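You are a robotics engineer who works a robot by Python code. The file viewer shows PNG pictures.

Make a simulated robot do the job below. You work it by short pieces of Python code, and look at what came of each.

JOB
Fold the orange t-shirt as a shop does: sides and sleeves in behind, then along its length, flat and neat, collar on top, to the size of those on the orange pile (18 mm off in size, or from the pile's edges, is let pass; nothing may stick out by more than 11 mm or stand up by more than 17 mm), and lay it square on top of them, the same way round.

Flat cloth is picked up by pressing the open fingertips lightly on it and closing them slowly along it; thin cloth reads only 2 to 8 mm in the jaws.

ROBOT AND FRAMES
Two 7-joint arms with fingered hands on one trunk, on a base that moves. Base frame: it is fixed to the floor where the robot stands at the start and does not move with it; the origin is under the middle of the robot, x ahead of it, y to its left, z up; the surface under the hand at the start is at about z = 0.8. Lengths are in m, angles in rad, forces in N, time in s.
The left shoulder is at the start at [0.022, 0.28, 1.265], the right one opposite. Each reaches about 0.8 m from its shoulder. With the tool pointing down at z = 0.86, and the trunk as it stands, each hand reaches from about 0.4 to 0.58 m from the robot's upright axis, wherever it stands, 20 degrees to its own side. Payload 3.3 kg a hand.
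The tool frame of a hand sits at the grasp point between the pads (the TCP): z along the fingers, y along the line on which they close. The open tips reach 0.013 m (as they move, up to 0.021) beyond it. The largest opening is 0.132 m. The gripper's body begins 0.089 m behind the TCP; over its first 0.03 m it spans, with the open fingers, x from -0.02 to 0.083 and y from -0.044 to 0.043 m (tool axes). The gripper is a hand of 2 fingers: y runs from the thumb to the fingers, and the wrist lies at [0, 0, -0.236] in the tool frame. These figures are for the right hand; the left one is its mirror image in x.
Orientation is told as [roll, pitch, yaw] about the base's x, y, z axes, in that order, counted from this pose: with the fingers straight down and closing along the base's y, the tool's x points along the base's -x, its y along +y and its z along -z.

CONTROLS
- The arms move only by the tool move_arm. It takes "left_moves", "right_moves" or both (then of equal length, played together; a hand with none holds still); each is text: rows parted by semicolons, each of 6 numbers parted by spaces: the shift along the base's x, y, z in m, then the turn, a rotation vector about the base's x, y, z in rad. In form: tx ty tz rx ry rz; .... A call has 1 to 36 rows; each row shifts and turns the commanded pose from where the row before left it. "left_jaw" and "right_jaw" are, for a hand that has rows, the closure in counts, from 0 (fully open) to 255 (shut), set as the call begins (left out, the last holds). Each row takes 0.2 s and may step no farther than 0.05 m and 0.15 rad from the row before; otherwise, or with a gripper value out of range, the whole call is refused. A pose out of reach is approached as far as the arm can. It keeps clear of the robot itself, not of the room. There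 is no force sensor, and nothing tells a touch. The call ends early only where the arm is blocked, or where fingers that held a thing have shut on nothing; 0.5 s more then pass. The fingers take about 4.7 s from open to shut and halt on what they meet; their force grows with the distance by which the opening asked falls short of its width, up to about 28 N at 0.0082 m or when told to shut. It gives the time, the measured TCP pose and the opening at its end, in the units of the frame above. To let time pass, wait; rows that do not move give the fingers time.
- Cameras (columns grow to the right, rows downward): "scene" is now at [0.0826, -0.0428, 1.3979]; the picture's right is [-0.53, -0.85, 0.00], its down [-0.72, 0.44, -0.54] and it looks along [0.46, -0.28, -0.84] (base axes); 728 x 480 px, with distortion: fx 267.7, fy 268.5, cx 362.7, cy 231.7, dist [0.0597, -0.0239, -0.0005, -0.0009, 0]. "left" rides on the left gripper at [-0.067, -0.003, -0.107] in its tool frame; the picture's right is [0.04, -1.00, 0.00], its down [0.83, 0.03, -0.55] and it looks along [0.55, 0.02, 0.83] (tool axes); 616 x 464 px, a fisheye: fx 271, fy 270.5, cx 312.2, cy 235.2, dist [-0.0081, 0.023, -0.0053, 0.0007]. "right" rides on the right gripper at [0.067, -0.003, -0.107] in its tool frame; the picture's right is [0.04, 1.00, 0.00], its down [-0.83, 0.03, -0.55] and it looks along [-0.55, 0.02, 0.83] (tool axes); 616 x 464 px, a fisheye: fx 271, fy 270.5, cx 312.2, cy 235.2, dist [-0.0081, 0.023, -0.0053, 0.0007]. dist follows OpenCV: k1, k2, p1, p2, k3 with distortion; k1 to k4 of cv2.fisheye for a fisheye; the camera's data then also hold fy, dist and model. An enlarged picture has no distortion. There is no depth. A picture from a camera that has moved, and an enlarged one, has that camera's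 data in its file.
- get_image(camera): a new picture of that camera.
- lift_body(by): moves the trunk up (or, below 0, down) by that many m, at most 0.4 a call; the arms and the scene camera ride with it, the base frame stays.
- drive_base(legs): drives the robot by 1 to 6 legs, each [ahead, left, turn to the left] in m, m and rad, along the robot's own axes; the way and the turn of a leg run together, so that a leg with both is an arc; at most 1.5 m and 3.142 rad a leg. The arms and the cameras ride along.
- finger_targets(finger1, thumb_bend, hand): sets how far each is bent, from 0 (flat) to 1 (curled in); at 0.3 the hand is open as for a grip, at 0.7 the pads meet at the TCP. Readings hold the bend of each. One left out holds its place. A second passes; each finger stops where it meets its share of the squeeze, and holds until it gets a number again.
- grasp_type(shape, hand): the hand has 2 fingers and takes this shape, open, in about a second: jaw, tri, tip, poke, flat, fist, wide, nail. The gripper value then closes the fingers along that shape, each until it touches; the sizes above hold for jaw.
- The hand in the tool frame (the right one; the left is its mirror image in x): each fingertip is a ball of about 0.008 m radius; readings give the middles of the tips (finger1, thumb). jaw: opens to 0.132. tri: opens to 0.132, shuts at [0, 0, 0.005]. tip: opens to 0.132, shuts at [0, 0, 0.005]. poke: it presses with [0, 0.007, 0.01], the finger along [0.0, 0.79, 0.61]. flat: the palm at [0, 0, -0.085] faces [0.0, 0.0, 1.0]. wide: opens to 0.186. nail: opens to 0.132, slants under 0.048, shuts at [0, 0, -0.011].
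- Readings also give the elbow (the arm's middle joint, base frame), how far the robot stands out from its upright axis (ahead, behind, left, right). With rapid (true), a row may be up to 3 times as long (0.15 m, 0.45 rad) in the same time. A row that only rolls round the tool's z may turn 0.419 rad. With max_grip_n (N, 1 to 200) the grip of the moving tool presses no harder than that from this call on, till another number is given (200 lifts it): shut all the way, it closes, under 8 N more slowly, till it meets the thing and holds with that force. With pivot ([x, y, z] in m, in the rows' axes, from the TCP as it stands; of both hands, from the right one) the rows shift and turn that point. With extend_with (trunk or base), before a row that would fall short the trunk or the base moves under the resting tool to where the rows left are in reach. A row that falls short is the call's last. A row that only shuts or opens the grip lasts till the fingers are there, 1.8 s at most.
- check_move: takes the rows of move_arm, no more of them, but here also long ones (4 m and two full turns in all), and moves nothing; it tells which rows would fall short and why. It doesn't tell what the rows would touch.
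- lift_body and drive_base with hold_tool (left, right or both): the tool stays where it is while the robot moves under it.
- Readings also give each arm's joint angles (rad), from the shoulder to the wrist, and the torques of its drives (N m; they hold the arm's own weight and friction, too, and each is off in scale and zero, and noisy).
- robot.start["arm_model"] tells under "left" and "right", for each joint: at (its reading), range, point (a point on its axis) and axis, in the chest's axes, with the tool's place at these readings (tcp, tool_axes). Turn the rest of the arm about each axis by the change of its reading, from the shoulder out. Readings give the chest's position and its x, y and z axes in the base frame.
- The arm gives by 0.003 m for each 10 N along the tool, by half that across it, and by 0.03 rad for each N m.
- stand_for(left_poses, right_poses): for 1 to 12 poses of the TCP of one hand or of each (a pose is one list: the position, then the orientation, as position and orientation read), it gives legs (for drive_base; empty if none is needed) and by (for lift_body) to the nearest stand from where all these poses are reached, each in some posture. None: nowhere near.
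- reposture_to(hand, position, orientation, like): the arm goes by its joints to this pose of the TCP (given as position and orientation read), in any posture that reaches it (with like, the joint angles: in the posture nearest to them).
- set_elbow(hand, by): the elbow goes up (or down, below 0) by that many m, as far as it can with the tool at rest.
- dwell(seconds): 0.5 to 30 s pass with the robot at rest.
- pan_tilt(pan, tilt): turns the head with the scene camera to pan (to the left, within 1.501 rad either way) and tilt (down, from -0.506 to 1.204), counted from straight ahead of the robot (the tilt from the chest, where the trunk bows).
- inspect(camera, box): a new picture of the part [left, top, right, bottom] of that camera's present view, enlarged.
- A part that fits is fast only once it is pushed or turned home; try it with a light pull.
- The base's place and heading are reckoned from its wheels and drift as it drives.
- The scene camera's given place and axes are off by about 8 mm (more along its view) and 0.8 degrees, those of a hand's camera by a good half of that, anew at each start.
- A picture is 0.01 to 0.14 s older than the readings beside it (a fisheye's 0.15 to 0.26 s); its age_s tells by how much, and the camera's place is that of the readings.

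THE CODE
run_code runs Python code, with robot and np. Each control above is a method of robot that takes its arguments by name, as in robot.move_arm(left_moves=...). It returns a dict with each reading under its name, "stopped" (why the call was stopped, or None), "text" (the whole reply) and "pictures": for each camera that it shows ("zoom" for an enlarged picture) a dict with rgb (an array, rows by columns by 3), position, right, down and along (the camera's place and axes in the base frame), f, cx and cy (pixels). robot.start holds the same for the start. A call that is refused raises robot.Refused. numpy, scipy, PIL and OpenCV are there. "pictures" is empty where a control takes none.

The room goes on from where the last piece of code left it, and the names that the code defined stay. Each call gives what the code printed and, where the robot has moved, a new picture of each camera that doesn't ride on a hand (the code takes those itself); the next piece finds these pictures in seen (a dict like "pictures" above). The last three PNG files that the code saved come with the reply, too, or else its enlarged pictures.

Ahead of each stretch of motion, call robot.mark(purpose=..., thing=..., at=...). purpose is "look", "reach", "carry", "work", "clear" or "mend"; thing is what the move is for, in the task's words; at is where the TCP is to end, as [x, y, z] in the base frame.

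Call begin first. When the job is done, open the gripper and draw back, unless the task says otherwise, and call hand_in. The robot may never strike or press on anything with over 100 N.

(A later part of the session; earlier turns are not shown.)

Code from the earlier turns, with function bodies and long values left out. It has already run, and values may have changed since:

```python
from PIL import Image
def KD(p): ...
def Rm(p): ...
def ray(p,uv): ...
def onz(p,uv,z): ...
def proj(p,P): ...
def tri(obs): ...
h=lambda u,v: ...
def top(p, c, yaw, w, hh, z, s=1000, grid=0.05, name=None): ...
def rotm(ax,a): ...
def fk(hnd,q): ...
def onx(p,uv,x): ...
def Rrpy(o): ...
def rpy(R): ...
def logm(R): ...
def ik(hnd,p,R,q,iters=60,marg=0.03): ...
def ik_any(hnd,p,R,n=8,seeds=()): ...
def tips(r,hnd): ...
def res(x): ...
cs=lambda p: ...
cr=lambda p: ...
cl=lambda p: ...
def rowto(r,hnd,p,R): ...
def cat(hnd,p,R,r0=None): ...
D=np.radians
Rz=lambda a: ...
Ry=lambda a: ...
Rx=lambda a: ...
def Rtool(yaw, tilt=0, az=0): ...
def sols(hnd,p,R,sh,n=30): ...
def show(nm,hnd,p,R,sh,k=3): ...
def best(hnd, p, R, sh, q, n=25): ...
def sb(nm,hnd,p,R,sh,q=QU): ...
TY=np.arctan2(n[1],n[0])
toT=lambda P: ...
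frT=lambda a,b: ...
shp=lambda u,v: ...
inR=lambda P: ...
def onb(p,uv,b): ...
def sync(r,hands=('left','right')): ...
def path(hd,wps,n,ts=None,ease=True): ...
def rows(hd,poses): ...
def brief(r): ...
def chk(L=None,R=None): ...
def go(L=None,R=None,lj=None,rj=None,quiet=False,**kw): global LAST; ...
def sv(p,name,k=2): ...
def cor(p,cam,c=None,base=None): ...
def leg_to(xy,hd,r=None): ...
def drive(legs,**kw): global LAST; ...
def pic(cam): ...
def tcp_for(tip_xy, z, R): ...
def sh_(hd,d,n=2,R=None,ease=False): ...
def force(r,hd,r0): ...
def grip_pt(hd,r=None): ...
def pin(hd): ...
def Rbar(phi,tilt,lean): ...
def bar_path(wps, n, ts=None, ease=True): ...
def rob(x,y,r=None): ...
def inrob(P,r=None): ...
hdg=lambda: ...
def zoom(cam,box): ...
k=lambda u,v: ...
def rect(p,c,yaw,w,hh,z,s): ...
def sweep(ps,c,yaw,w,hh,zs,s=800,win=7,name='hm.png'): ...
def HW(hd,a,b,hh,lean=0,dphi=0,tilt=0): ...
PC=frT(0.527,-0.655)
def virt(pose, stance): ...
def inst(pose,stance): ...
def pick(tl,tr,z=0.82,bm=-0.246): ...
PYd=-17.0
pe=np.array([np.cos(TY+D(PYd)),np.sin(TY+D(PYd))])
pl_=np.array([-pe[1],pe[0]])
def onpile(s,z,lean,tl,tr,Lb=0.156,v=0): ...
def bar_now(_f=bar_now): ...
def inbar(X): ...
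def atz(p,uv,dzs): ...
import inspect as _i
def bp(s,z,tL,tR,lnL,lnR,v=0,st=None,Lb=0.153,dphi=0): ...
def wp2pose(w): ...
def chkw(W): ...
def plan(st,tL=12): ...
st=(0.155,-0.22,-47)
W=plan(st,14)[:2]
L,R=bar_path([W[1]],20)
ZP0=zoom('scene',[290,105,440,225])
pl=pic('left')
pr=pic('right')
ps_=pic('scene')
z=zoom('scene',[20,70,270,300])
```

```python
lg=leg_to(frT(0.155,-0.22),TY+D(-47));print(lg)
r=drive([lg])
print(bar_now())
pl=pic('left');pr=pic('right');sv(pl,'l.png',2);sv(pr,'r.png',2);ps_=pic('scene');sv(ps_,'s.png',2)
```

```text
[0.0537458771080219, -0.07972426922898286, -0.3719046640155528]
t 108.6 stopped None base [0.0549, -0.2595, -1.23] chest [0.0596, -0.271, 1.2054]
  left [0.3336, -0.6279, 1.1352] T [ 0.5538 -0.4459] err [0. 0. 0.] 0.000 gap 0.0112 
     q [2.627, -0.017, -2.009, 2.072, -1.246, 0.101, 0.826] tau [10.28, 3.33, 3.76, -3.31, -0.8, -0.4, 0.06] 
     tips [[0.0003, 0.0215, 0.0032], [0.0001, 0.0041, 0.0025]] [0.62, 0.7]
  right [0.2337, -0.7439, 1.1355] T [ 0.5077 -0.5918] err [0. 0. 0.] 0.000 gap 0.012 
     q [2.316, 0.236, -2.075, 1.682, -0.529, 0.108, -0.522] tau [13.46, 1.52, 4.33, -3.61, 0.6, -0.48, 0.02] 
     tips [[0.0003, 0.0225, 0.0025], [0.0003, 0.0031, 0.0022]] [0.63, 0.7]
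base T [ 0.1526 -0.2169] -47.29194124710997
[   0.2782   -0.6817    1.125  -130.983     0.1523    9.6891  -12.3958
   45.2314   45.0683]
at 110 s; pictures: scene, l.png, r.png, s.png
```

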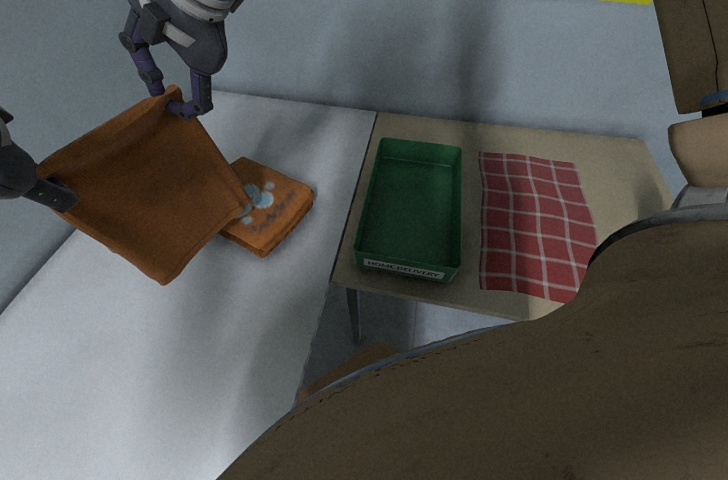

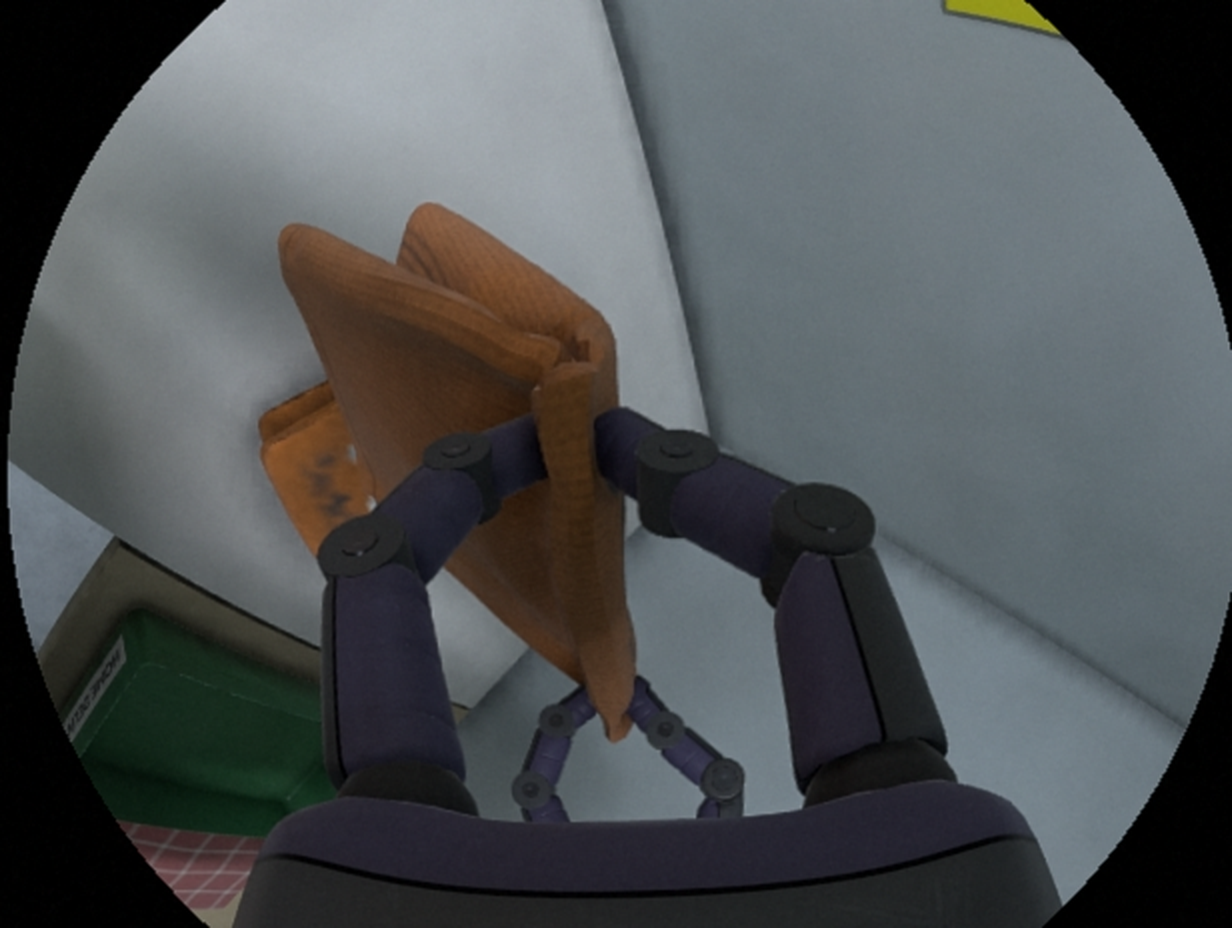

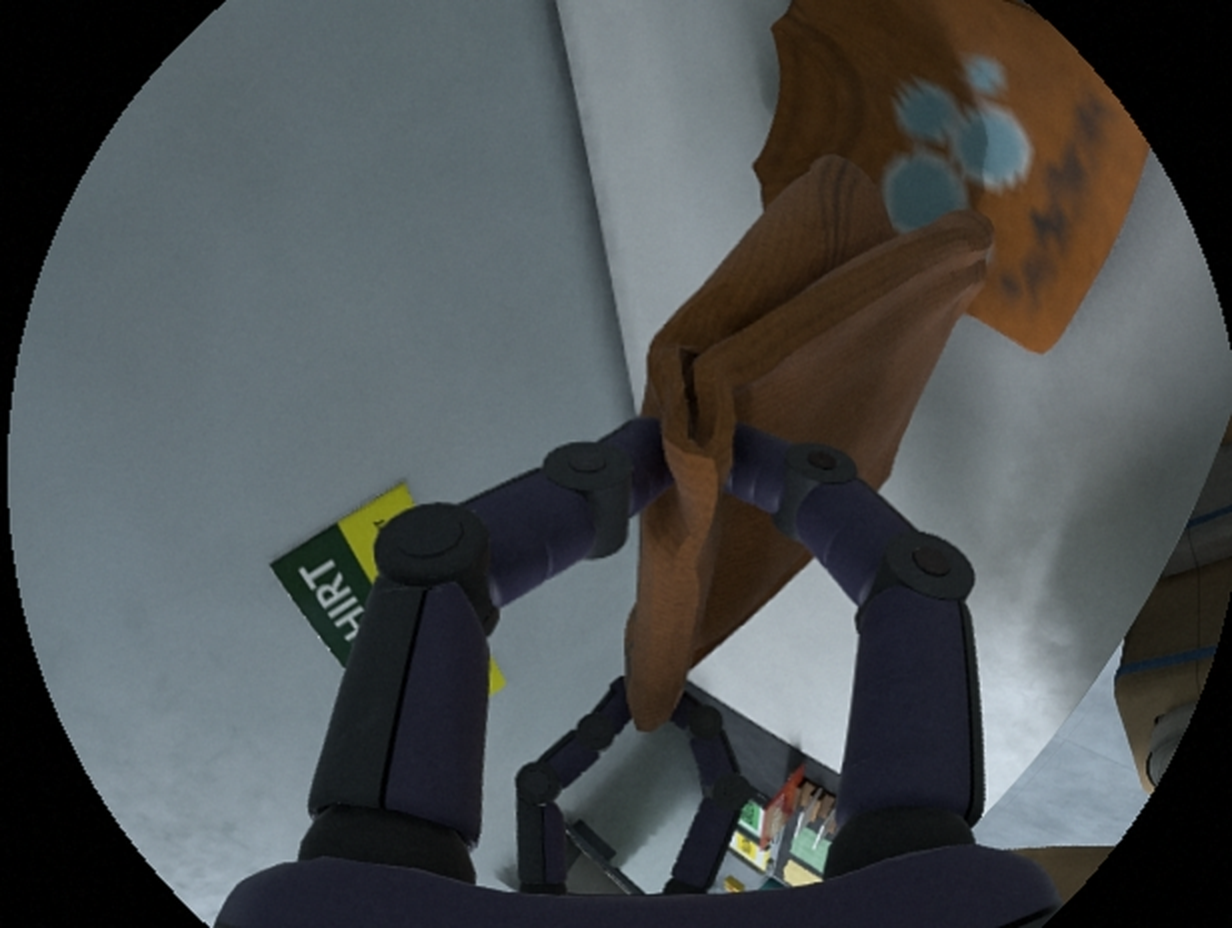

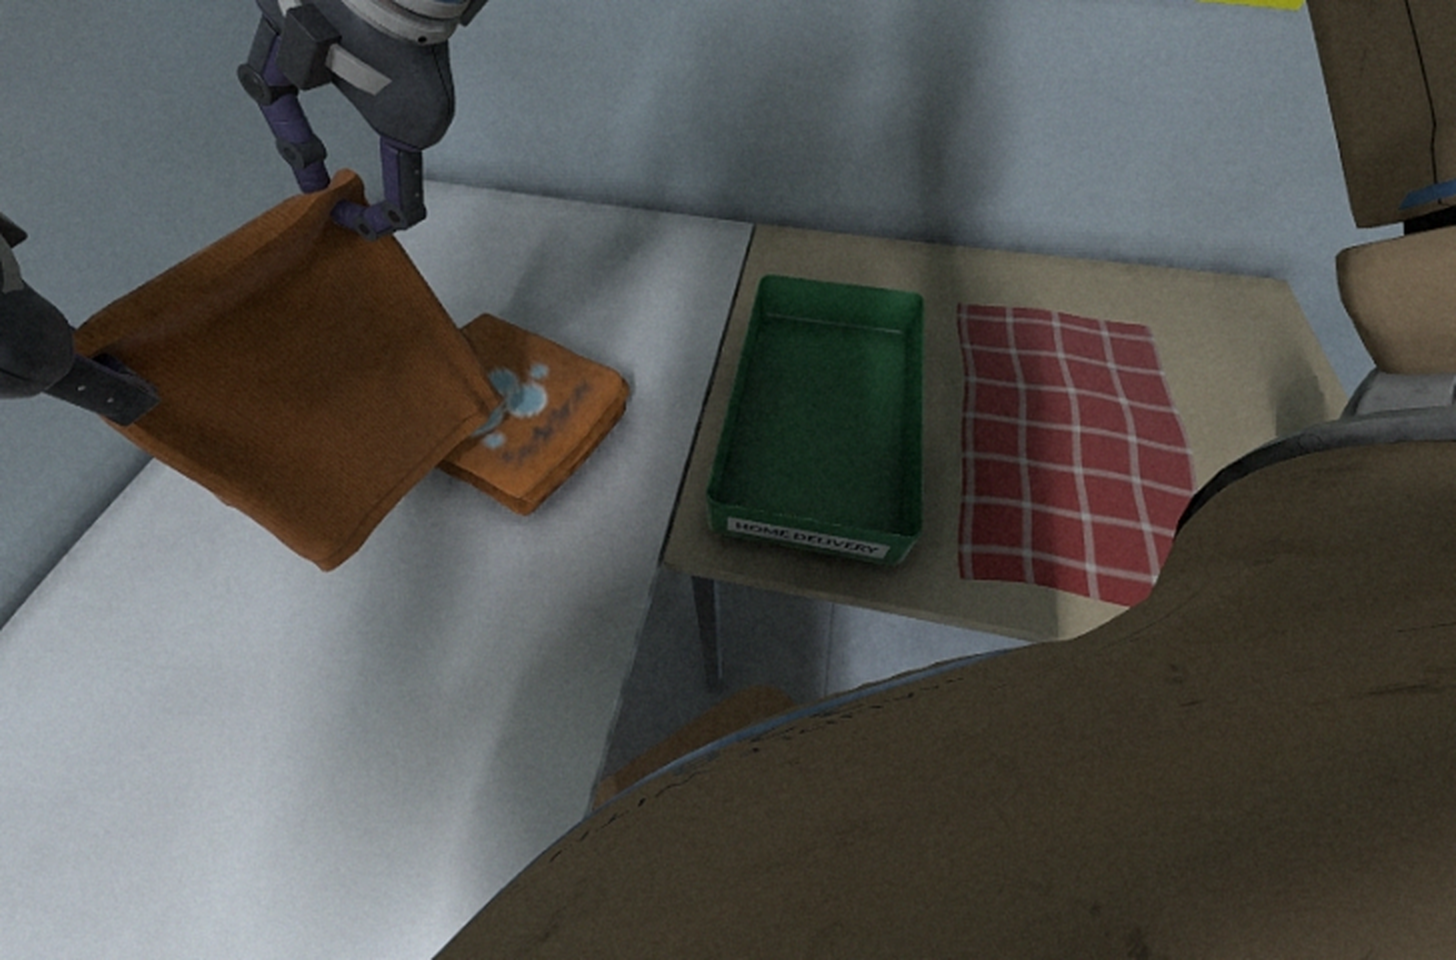

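```python
ZP1=zoom('scene',[200,140,335,270]);SP1=ps_;RP1=pr;LP1=pl
zr=zoom('right',[360,0,600,200])
ims=[top(p,PC,TY+D(PYd),0.32,0.34,0.855,s=1500,grid=0.05) for p in(ZP0,ZP1,zr)]
I=Image.new('RGB',(sum(i.width for i in ims),ims[0].height))
x=0
for i in ims:I.paste(i,(x,0));x+=i.width
I.save('t.png');sv(ZP1,'z.png',2)
def toP(X):
    d=np.array(X)[:2]-PC;return np.r_[d@pe,d@pl_,X[2]] if len(X)>2 else np.r_[d@pe,d@pl_]
for nm,obs in(('dotR',[(ps_,h(539,371)),(pr,h(985,76))]),('dotM',[(ps_,h(527,399)),(pr,h(991,147))]),('cornerNL',[(ps_,h(527,500)),(pr,h(1043,351)),(pl,h(262,446))])):
    X,e=tri(obs);print(nm,np.round(toP(X),4),e)
```

```text
dotR [-0.0282 -0.0474  0.8632] [0.0007, 0.0007]
dotM [-0.0411 -0.009   0.861 ] [0.0005, 0.0005]
cornerNL [-0.1142  0.092   0.8478] [0.0036, 0.0024, 0.0019]
at 110 s; pictures: t.png, z.png
```

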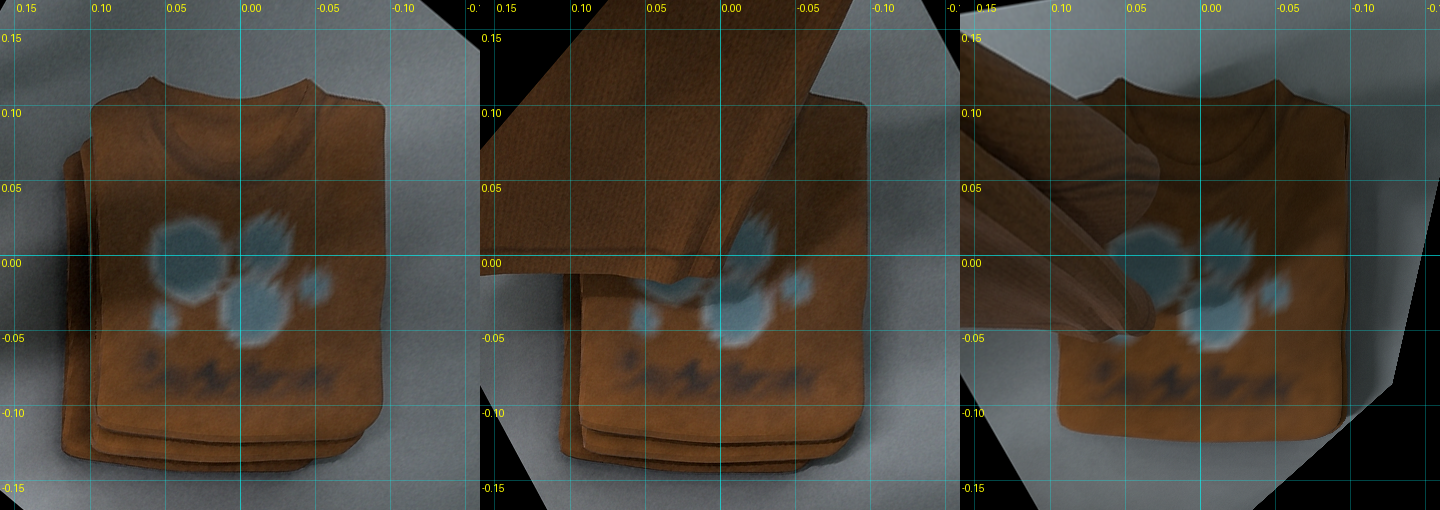

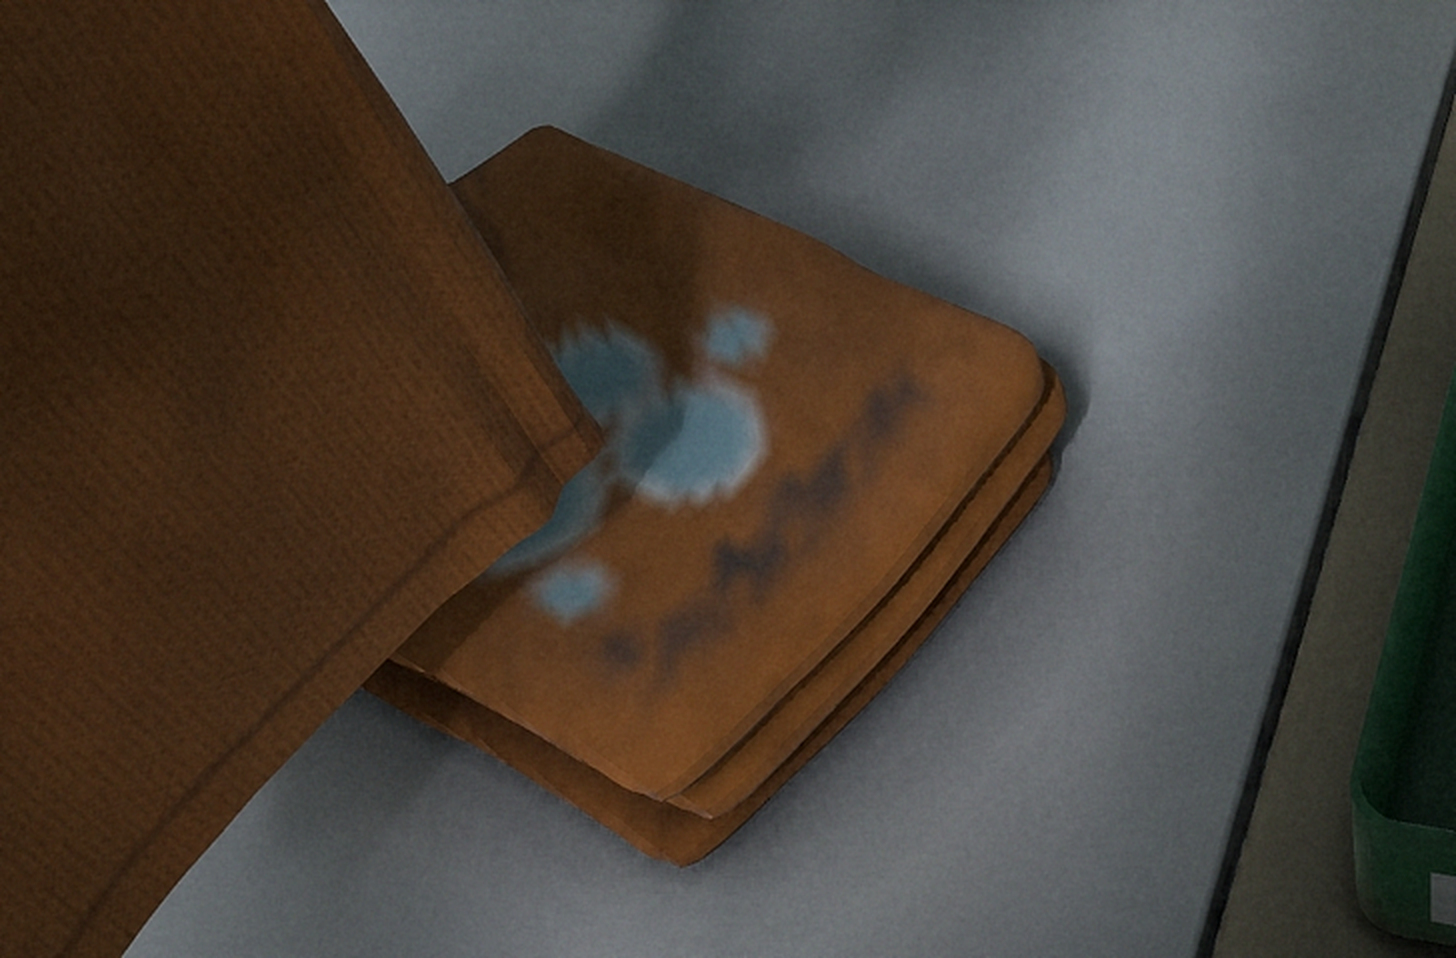

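```python
from scipy.optimize import minimize
def drape(hh,lean,ell=0.065,Ln=0.224,n=22,th0=None,F=0):
    ds=Ln/n
    def xy(th):return np.cumsum(np.sin(th))*ds,hh-np.cumsum(np.cos(th))*ds
    def E(th):
        x,z=xy(th);k_=np.diff(np.r_[D(lean),th])/ds;w=np.r_[2,np.ones(n-1)]
        return 1e3*(0.5*ell**3*np.sum(w*k_**2)*ds+np.sum(z)*ds-z[-1]*ds/2-F*x[-1]+200*np.sum(np.minimum(z,0)**2))
    th=th0 if th0 is not None else np.linspace(D(lean),1.2,n)
    th=minimize(E,th,method='BFGS').x;x,z=xy(th);return th,x,z
for ell in(0.05,0.065):
    th=None;print(ell)
    for hh,ln in((0.24,60),(0.215,60),(0.205,58),(0.19,55),(0.17,52),(0.14,47),(0.11,42),(0.08,36),(0.05,30),(0.025,25)):
        th,x,z=drape(hh,ln,ell,th0=th);th2,x2,z2=drape(hh,ln,ell,th0=th,F=0.015)
        print(hh,ln,'d %.3f  with pull %.3f  tipz %.3f tipang %.0f  arc %.3f'%(x[-1],x2[-1],z[-1],np.degrees(th[-1]),np.sqrt(max(0,0.224**2-hh**2))))
```

```text
0.05
0.24 60 d 0.026  with pull 0.065  tipz 0.022 tipang 0  arc 0.000
0.215 60 d 0.046  with pull 0.065  tipz -0.000 tipang 12  arc 0.063
0.205 58 d 0.078  with pull 0.082  tipz -0.000 tipang 37  arc 0.090
0.19 55 d 0.101  with pull 0.107  tipz -0.000 tipang 58  arc 0.119
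0.17 52 d 0.119  with pull 0.127  tipz -0.000 tipang 78  arc 0.146
0.14 47 d 0.143  with pull 0.148  tipz -0.000 tipang 90  arc 0.175
0.11 42 d 0.168  with pull 0.171  tipz -0.000 tipang 90  arc 0.195
0.08 36 d 0.189  with pull 0.190  tipz -0.000 tipang 90  arc 0.209
0.05 30 d 0.205  with pull 0.205  tipz -0.000 tipang 90  arc 0.218
0.025 25 d 0.215  with pull 0.215  tipz -0.000 tipang 90  arc 0.223
0.065
0.24 60 d 0.043  with pull 0.077  tipz 0.026 tipang 3  arc 0.000
0.215 60 d 0.043  with pull 0.077  tipz 0.001 tipang 3  arc 0.063
0.205 58 d 0.083  with pull 0.084  tipz -0.000 tipang 23  arc 0.090
0.19 55 d 0.113  with pull 0.115  tipz -0.000 tipang 43  arc 0.119
0.17 52 d 0.137  with pull 0.139  tipz -0.000 tipang 62  arc 0.146
0.14 47 d 0.158  with pull 0.161  tipz -0.000 tipang 84  arc 0.175
0.11 42 d 0.176  with pull 0.178  tipz -0.000 tipang 90  arc 0.195
0.08 36 d 0.193  with pull 0.193  tipz -0.000 tipang 90  arc 0.209
0.05 30 d 0.206  with pull 0.206  tipz -0.000 tipang 90  arc 0.218
0.025 25 d 0.215  with pull 0.215  tipz -0.000 tipang 90  arc 0.223
at 110 s; pictures: none, as the robot has not moved
```

```python
for nm,p,uv in(('R shoulder',RP1,h(830,156)),('R shoulder b',RP1,h(812,168)),('R hem',RP1,h(975,211)),('L shoulder',LP1,h(428,203)),('L hem',LP1,h(293,224))):
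    print(nm,[np.round(inbar(onz(p,[uv],1.125+dz)[0]),3).tolist() for dz in(-0.17,-0.19,-0.22)])
# fold ends
for nm,obs in(('foldR',[(SP1,h(352,176)),(RP1,h(700,452))]),):
    X,e=tri(obs);print(nm,np.round(inbar(X),3),e)
print(np.round(inbar(np.array(LP1['position'])),3),np.round(inbar(np.array(RP1['position'])),3))
print(toP(bar_now()[:3]))
```

```text
R shoulder [[0.117, 0.059, -0.17], [0.113, 0.068, -0.19], [0.108, 0.081, -0.22]]
R shoulder b [[0.108, 0.067, -0.17], [0.104, 0.076, -0.19], [0.097, 0.091, -0.22]]
R hem [[0.117, -0.013, -0.17], [0.114, -0.01, -0.19], [0.108, -0.005, -0.22]]
L shoulder [[-0.1, 0.053, -0.17], [-0.096, 0.062, -0.19], [-0.088, 0.076, -0.22]]
L hem [[-0.114, -0.014, -0.17], [-0.11, -0.01, -0.19], [-0.104, -0.004, -0.22]]
foldR [ 0.091 -0.011  0.013] [0.0005, 0.0005]
[-0.16  -0.063  0.079] [ 0.161 -0.051  0.076]
[-0.0431  0.131   1.125 ]
at 110 s; pictures: none, as the robot has not moved
```

```python
def DP(s,z,ln,tL=15,tR=-12,dphi=3,dv=0,lnR=None):
    v=-0.008+(s+0.103)*np.tan(D(dphi))+dv
    return bp(s,z,tL,tR,ln,ln if lnR is None else lnR,v=v,dphi=dphi)
def mkA(smax,ln,tR,tL=15):
    w1=bp(0.04,1.118,13,tR,53,53,v=0.05,dphi=1.5)
    return [w1,DP(smax,1.092,ln,tL,tR)]
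for smax,ln,tR in((0.118,60,-12),(0.118,65,-10),(0.125,65,-8),(0.13,70,-6)):
    W=mkA(smax,ln,tR)+[DP(s,0.862+hh,l) for s,hh,l in((0.08,0.212,58),(0.02,0.188,54),(-0.022,0.14,47),(-0.069,0.08,36),(-0.103,0.025,25))]
    print(smax,ln,tR,end=' ');chkw(W)
```

```text
0.118 60 -12 left hand would fall short: row 4, 5, 6 (row 4: the arm would meet the robot's body; short by 0.011 m and 0.017 rad; another posture of the arm reaches the last pose; with extend_with the robot looks for a place from which the rows are in reach)
left fingertips at the last pose, as now bent (base frame): [[0.182, -0.683, 0.882], [0.194, -0.692, 0.891]]
right fingertips at the last pose, as now bent (base frame): [[0.09, -0.805, 0.882], [0.104, -0.815, 0.891]]
0.118 65 -10 left hand would fall short: row 4, 5, 6 (row 4: the arm would meet the robot's body; short by 0.011 m and 0.017 rad; another posture of the arm reaches the last pose; with extend_with the robot looks for a place from which the rows are in reach)
left fingertips at the last pose, as now bent (base frame): [[0.182, -0.683, 0.882], [0.194, -0.693, 0.891]]
right fingertips at the last pose, as now bent (base frame): [[0.09, -0.805, 0.882], [0.104, -0.816, 0.891]]
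0.125 65 -8 left hand would fall short: row 4, 5, 6, 7 (row 4: the arm would meet the robot's body; short by 0.009 m and 0.017 rad; another posture of the arm reaches the last pose; with extend_with the robot looks for a place from which the rows are in reach)
left fingertips at the last pose, as now bent (base frame): [[0.182, -0.683, 0.882], [0.194, -0.693, 0.891]]
right fingertips at the last pose, as now bent (base frame): [[0.09, -0.805, 0.882], [0.104, -0.816, 0.891]]
0.13 70 -6 left hand would fall short: row 4, 5, 6, 7 (row 4: the arm would meet the robot's body; short by 0.009 m and 0.017 rad; another posture of the arm reaches the last pose; with extend_with the robot looks for a place from which the rows are in reach)
left fingertips at the last pose, as now bent (base frame): [[0.182, -0.683, 0.882], [0.194, -0.693, 0.891]]
right fingertips at the last pose, as now bent (base frame): [[0.09, -0.805, 0.882], [0.104, -0.816, 0.891]]
at 110 s; pictures: scene
```

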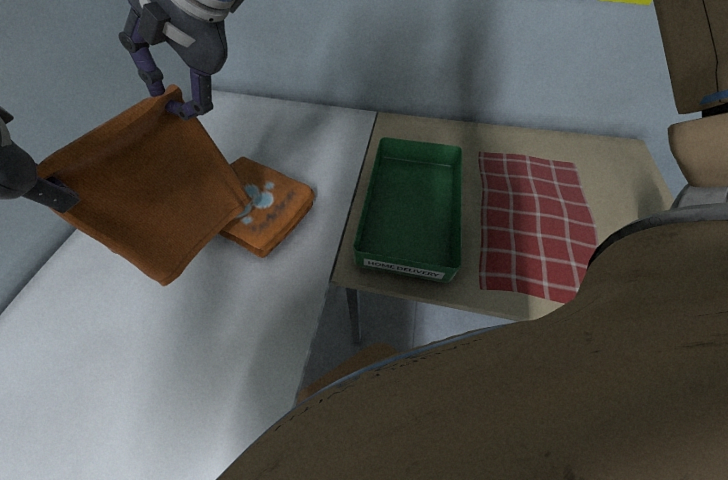

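```python
def chkq(W):
    Ps=[wp2pose(w) for w in W]
    t=robot.check_move(left_moves=rows('left',[p[0] for p in Ps]),right_moves=rows('right',[p[1] for p in Ps]))['text']
    return ' | '.join(l[:150] for l in t.split('\n') if 'fingertips' not in l)
base=((0.08,0.212),(0.046,0.203),(0.02,0.188),(-0.022,0.14),(-0.069,0.08),(-0.103,0.025))
for tL,lns in((15,(50,44,40,34,28,22)),(15,(45,35,30,25,20,20)),(18,(58,56,54,47,36,25)),(18,(50,44,40,34,28,22)),(12,(45,35,30,25,20,20)),(21,(58,56,54,47,36,25))):
    W=mkA(0.122,60,-11,tL)+[DP(s,0.862+hh,l,tL) for (s,hh),l in zip(base,lns)]
    print(tL,lns,chkq(W))
```

```text
15 (50, 44, 40, 34, 28, 22) every row is in reach
15 (45, 35, 30, 25, 20, 20) every row is in reach
18 (58, 56, 54, 47, 36, 25) every row is in reach
18 (50, 44, 40, 34, 28, 22) every row is in reach
12 (45, 35, 30, 25, 20, 20) left hand would fall short: row 2 (row 2: the arm would meet the robot's body; short by 0.021 m and 0.035 rad; another posture of the arm reaches the  | right hand would fall short: row 4 (row 4: joint 3 at its end (1 is at the shoulder); short by 0.007 m and 0.052 rad; another posture of the arm reach
21 (58, 56, 54, 47, 36, 25) every row is in reach
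at 110 s; pictures: scene
```

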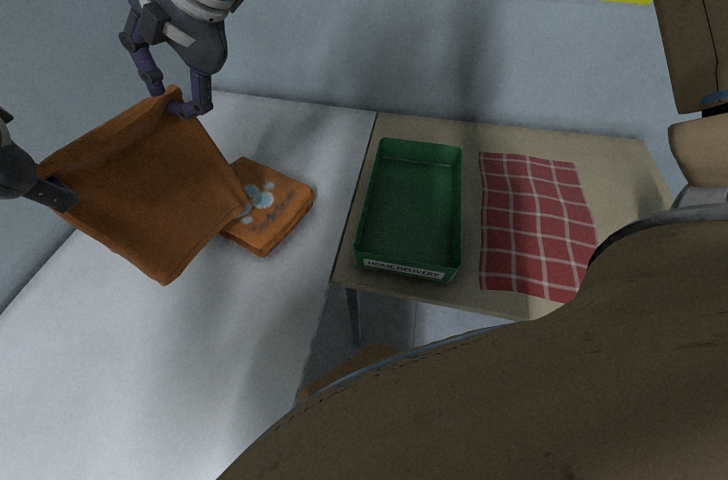

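```python
W=mkA(0.122,60,-11,16)
L,R=bar_path(W,16,ts=[1,2])
if chk(L,R):
    robot.mark(purpose='carry',thing='orange t-shirt, hem to the far edge of the orange pile',at=[float(v) for v in W[-1][:3]])
    r=go(L,R)
    pl=pic('left');pr=pic('right');sv(pl,'l.png',2);sv(pr,'r.png',2);ps_=pic('scene');sv(ps_,'s.png',2)
```

```text
every row is in reach
left fingertips at the last pose, as now bent (base frame): [[0.365, -0.822, 1.083], [0.371, -0.826, 1.099]]
right fingertips at the last pose, as now bent (base frame): [[0.273, -0.944, 1.083], [0.28, -0.949, 1.1]]
t 114.0 stopped None base [0.055, -0.2595, -1.23] chest [0.0601, -0.2726, 1.2057]
  left [0.372, -0.8265, 1.1037] T [ 0.6673 -0.6133] err [-0.0001 -0.0006  0.0001] 0.003 gap 0.0108 
     q [2.093, -0.195, -2.169, 1.196, -1.182, -0.368, 0.25] tau [15.11, 1.82, 3.92, -3.62, -0.25, -0.63, 0.03] 
     tips [[0.0003, 0.0215, 0.0032], [0.0003, 0.0034, 0.0022]] [0.63, 0.7]
  right [0.2811, -0.9515, 1.104] T [ 0.633 -0.764] err [ 0.0016 -0.0025  0.0001] 0.005 gap 0.0112 
     q [1.728, -0.096, -2.224, 0.307, -0.12, 0.618, -0.958] tau [17.97, -0.46, 1.92, -3.73, 1.09, -0.58, -0.05] 
     tips [[-0.0008, 0.0214, 0.0021], [0.0003, 0.0031, 0.0022]] [0.63, 0.7]
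at 115 s; pictures: scene, l.png, r.png, s.png
```

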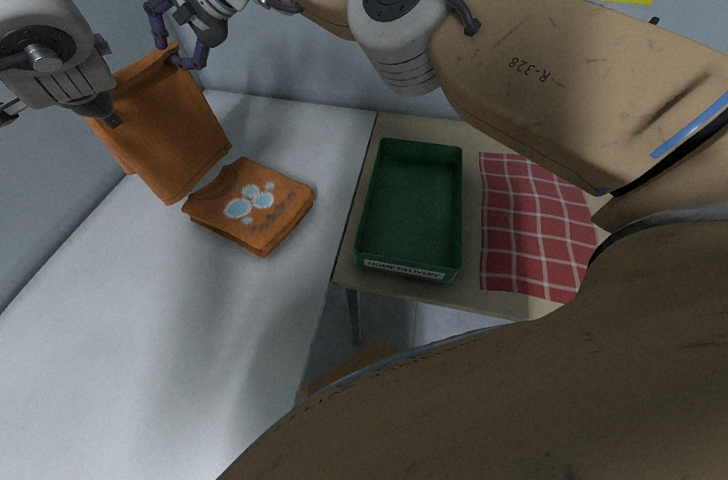

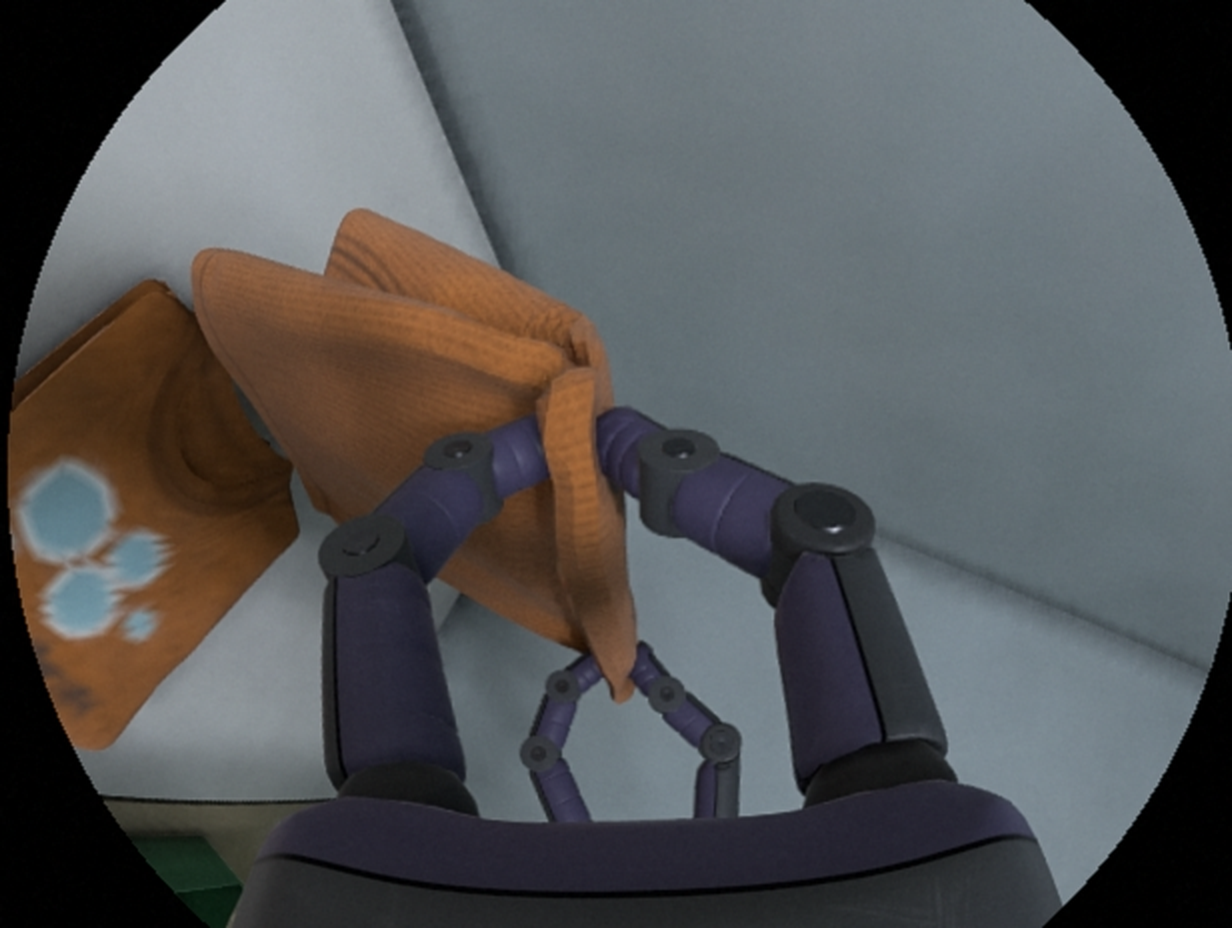

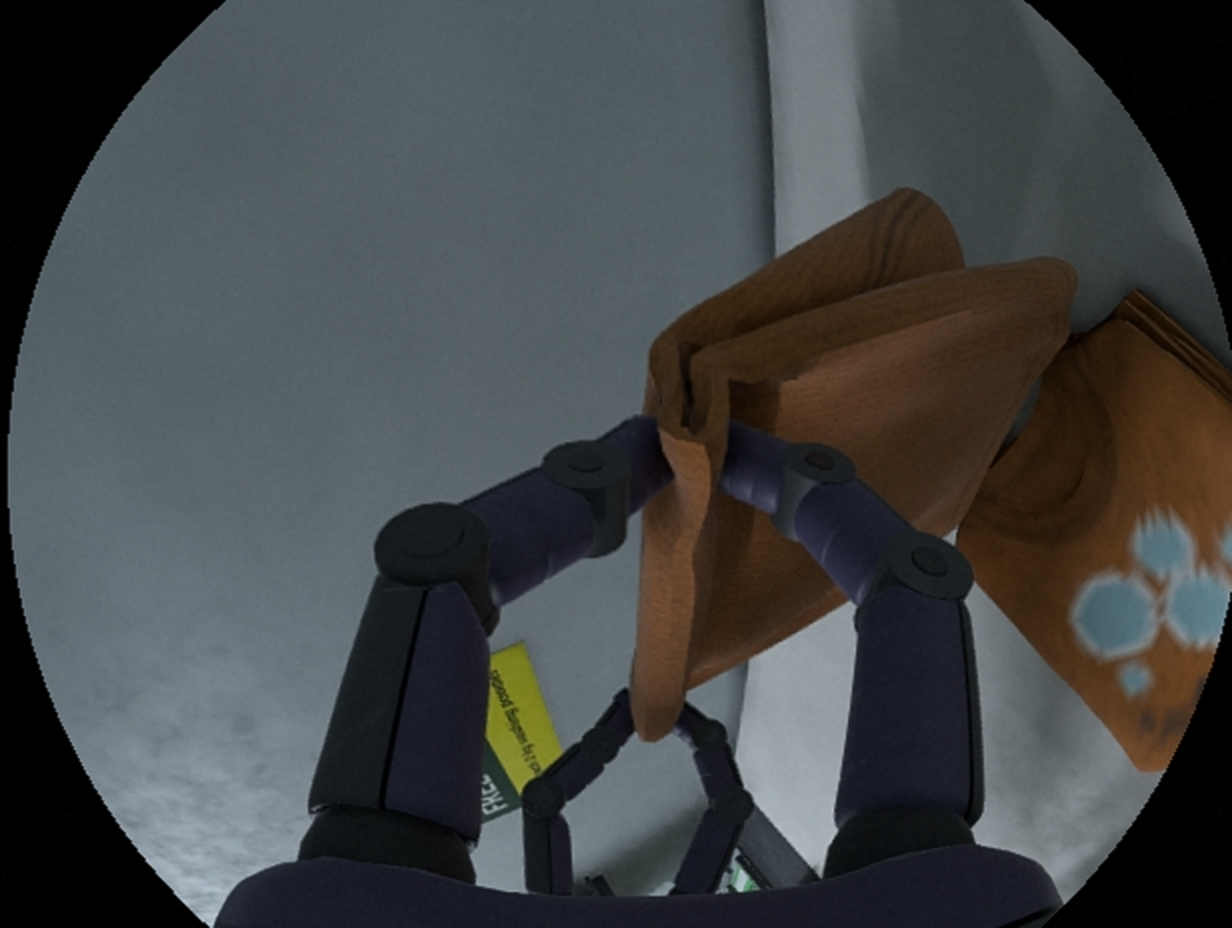

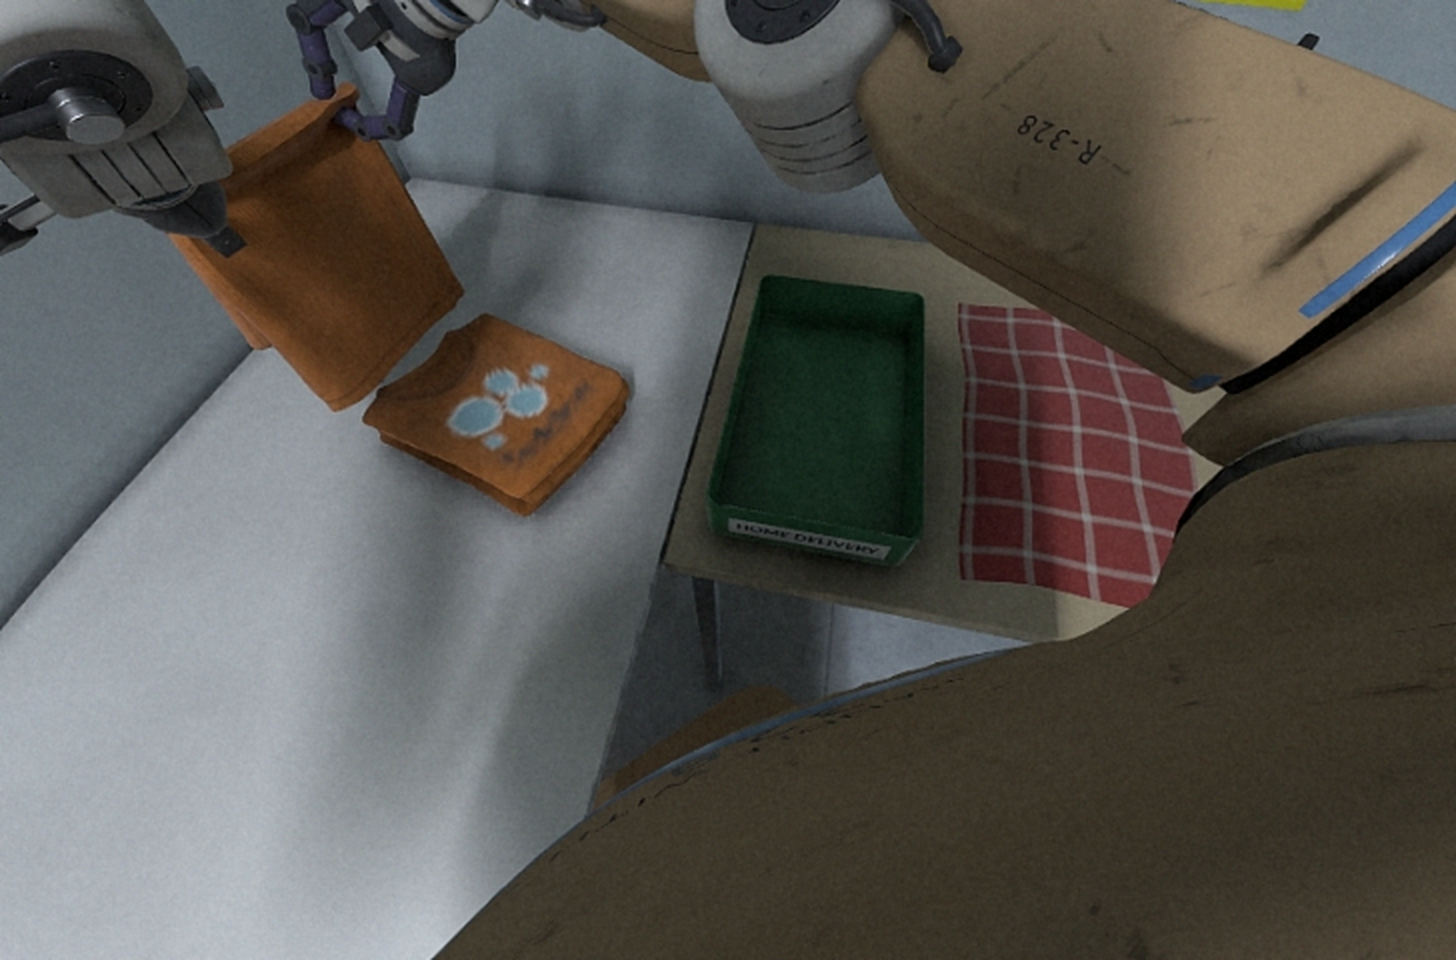

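```python
for nm,obs in(('hemL',[(ps_,h(336,408)),(pl,h(200,253))]),('hemR',[(ps_,h(462,295)),(pr,h(1070,264))]),('shL',[(ps_,h(258,347)),(pl,h(352,211))]),('foldR',[(ps_,h(352,88)),(pr,h(692,432))]),
  ('pile shL',[(ps_,h(365,421)),(pl,h(160,291))]),('pile shR',[(ps_,h(484,316)),(pr,h(1122,308)),(pl,h(297,530))]),('pile dotbig',[(ps_,h(475,416)),(pr,h(1114,615)),(pl,h(67,511))]),('pile dotR',[(ps_,h(539,371)),(pl,h(139,624))]),('pile dotL',[(ps_,h(493,440)),(pr,h(1134,680))])):
    X,e=tri(obs);print(nm,np.round(toP(X),3),np.round(inbar(X),3),e)
print([np.round(toP(onz(pr,[h(905,188)],1.092+dz)[0]),3) for dz in(-0.17,-0.19)])
```

```text
hemL [0.121 0.103 0.869] [-0.099  0.005 -0.223] [0.0012, 0.0012]
hemR [ 0.131 -0.102  0.867] [ 0.106  0.003 -0.225] [0.0036, 0.0036]
shL [0.177 0.101 0.931] [-0.094  0.06  -0.161] [0.001, 0.001]
foldR [ 0.12  -0.091  1.101] [ 0.094 -0.007  0.009] [0.0006, 0.0006]
pile shL [0.098 0.095 0.854] [-0.092 -0.019 -0.238] [0.0005, 0.0005]
pile shR [ 0.099 -0.096  0.852] [ 0.099 -0.029 -0.24 ] [0.0031, 0.0027, 0.0006]
pile dotbig [-0.006  0.035  0.859] [-0.038 -0.126 -0.233] [0.0009, 0.001, 0.0001]
pile dotR [-0.024 -0.049  0.859] [ 0.045 -0.149 -0.233] [0.0003, 0.0003]
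pile dotL [-0.046  0.052  0.862] [-0.057 -0.166 -0.23 ] [0.0007, 0.0007]
[array([ 0.2  , -0.108,  0.922]), array([ 0.212, -0.104,  0.902])]
at 115 s; pictures: none, as the robot has not moved
```

```python
W=[DP(s,z,l,16) for s,z,l in((0.106,1.078,57),(0.075,1.071,52),(0.042,1.062,47),(0.015,1.047,43),(-0.027,1.0,37))]
L,R=bar_path(W,16,ts=np.cumsum([0.026,0.032,0.034,0.031,0.06]))
if chk(L,R):
    robot.mark(purpose='carry',thing='orange t-shirt, laid folded on the orange pile',at=[float(v) for v in DP(-0.103,0.885,24)[:3]])
    r=go(L,R)
    pl=pic('left');pr=pic('right');sv(pl,'l.png',2);sv(pr,'r.png',2);ps_=pic('scene');z=zoom('scene',[150,110,350,290]);sv(z,'z.png',2)
```

```text
every row is in reach
left fingertips at the last pose, as now bent (base frame): [[0.243, -0.73, 0.994], [0.255, -0.738, 1.006]]
right fingertips at the last pose, as now bent (base frame): [[0.152, -0.852, 0.994], [0.163, -0.861, 1.006]]
t 119.7 stopped None base [0.055, -0.2595, -1.23] chest [0.0591, -0.2725, 1.2061]
  left [0.2558, -0.7384, 1.0089] T [ 0.5258 -0.5781] err [-0.0008 -0.0001 -0.0003] 0.005 gap 0.0104 
     q [2.005, -0.232, -1.93, 1.401, -1.33, -0.218, 0.552] tau [14.35, 2.98, 5.09, -2.54, -0.27, -0.3, 0.0] 
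     tips [[0.0003, 0.0215, 0.0032], [0.0007, 0.0039, 0.0019]] [0.62, 0.7]
  right [0.1633, -0.8617, 1.0088] T [ 0.4893 -0.7278] err [-0.0007 -0.0003 -0.0004] 0.005 gap 0.0108 
     q [1.768, 0.367, -1.744, 1.15, -0.843, 0.237, -1.292] tau [16.31, -1.17, 5.03, -1.01, 1.0, -0.14, -0.01] 
     tips [[-0.0001, 0.0221, 0.0042], [0.0003, 0.0031, 0.0022]] [0.62, 0.7]
at 120 s; pictures: scene, l.png, r.png, z.png
```

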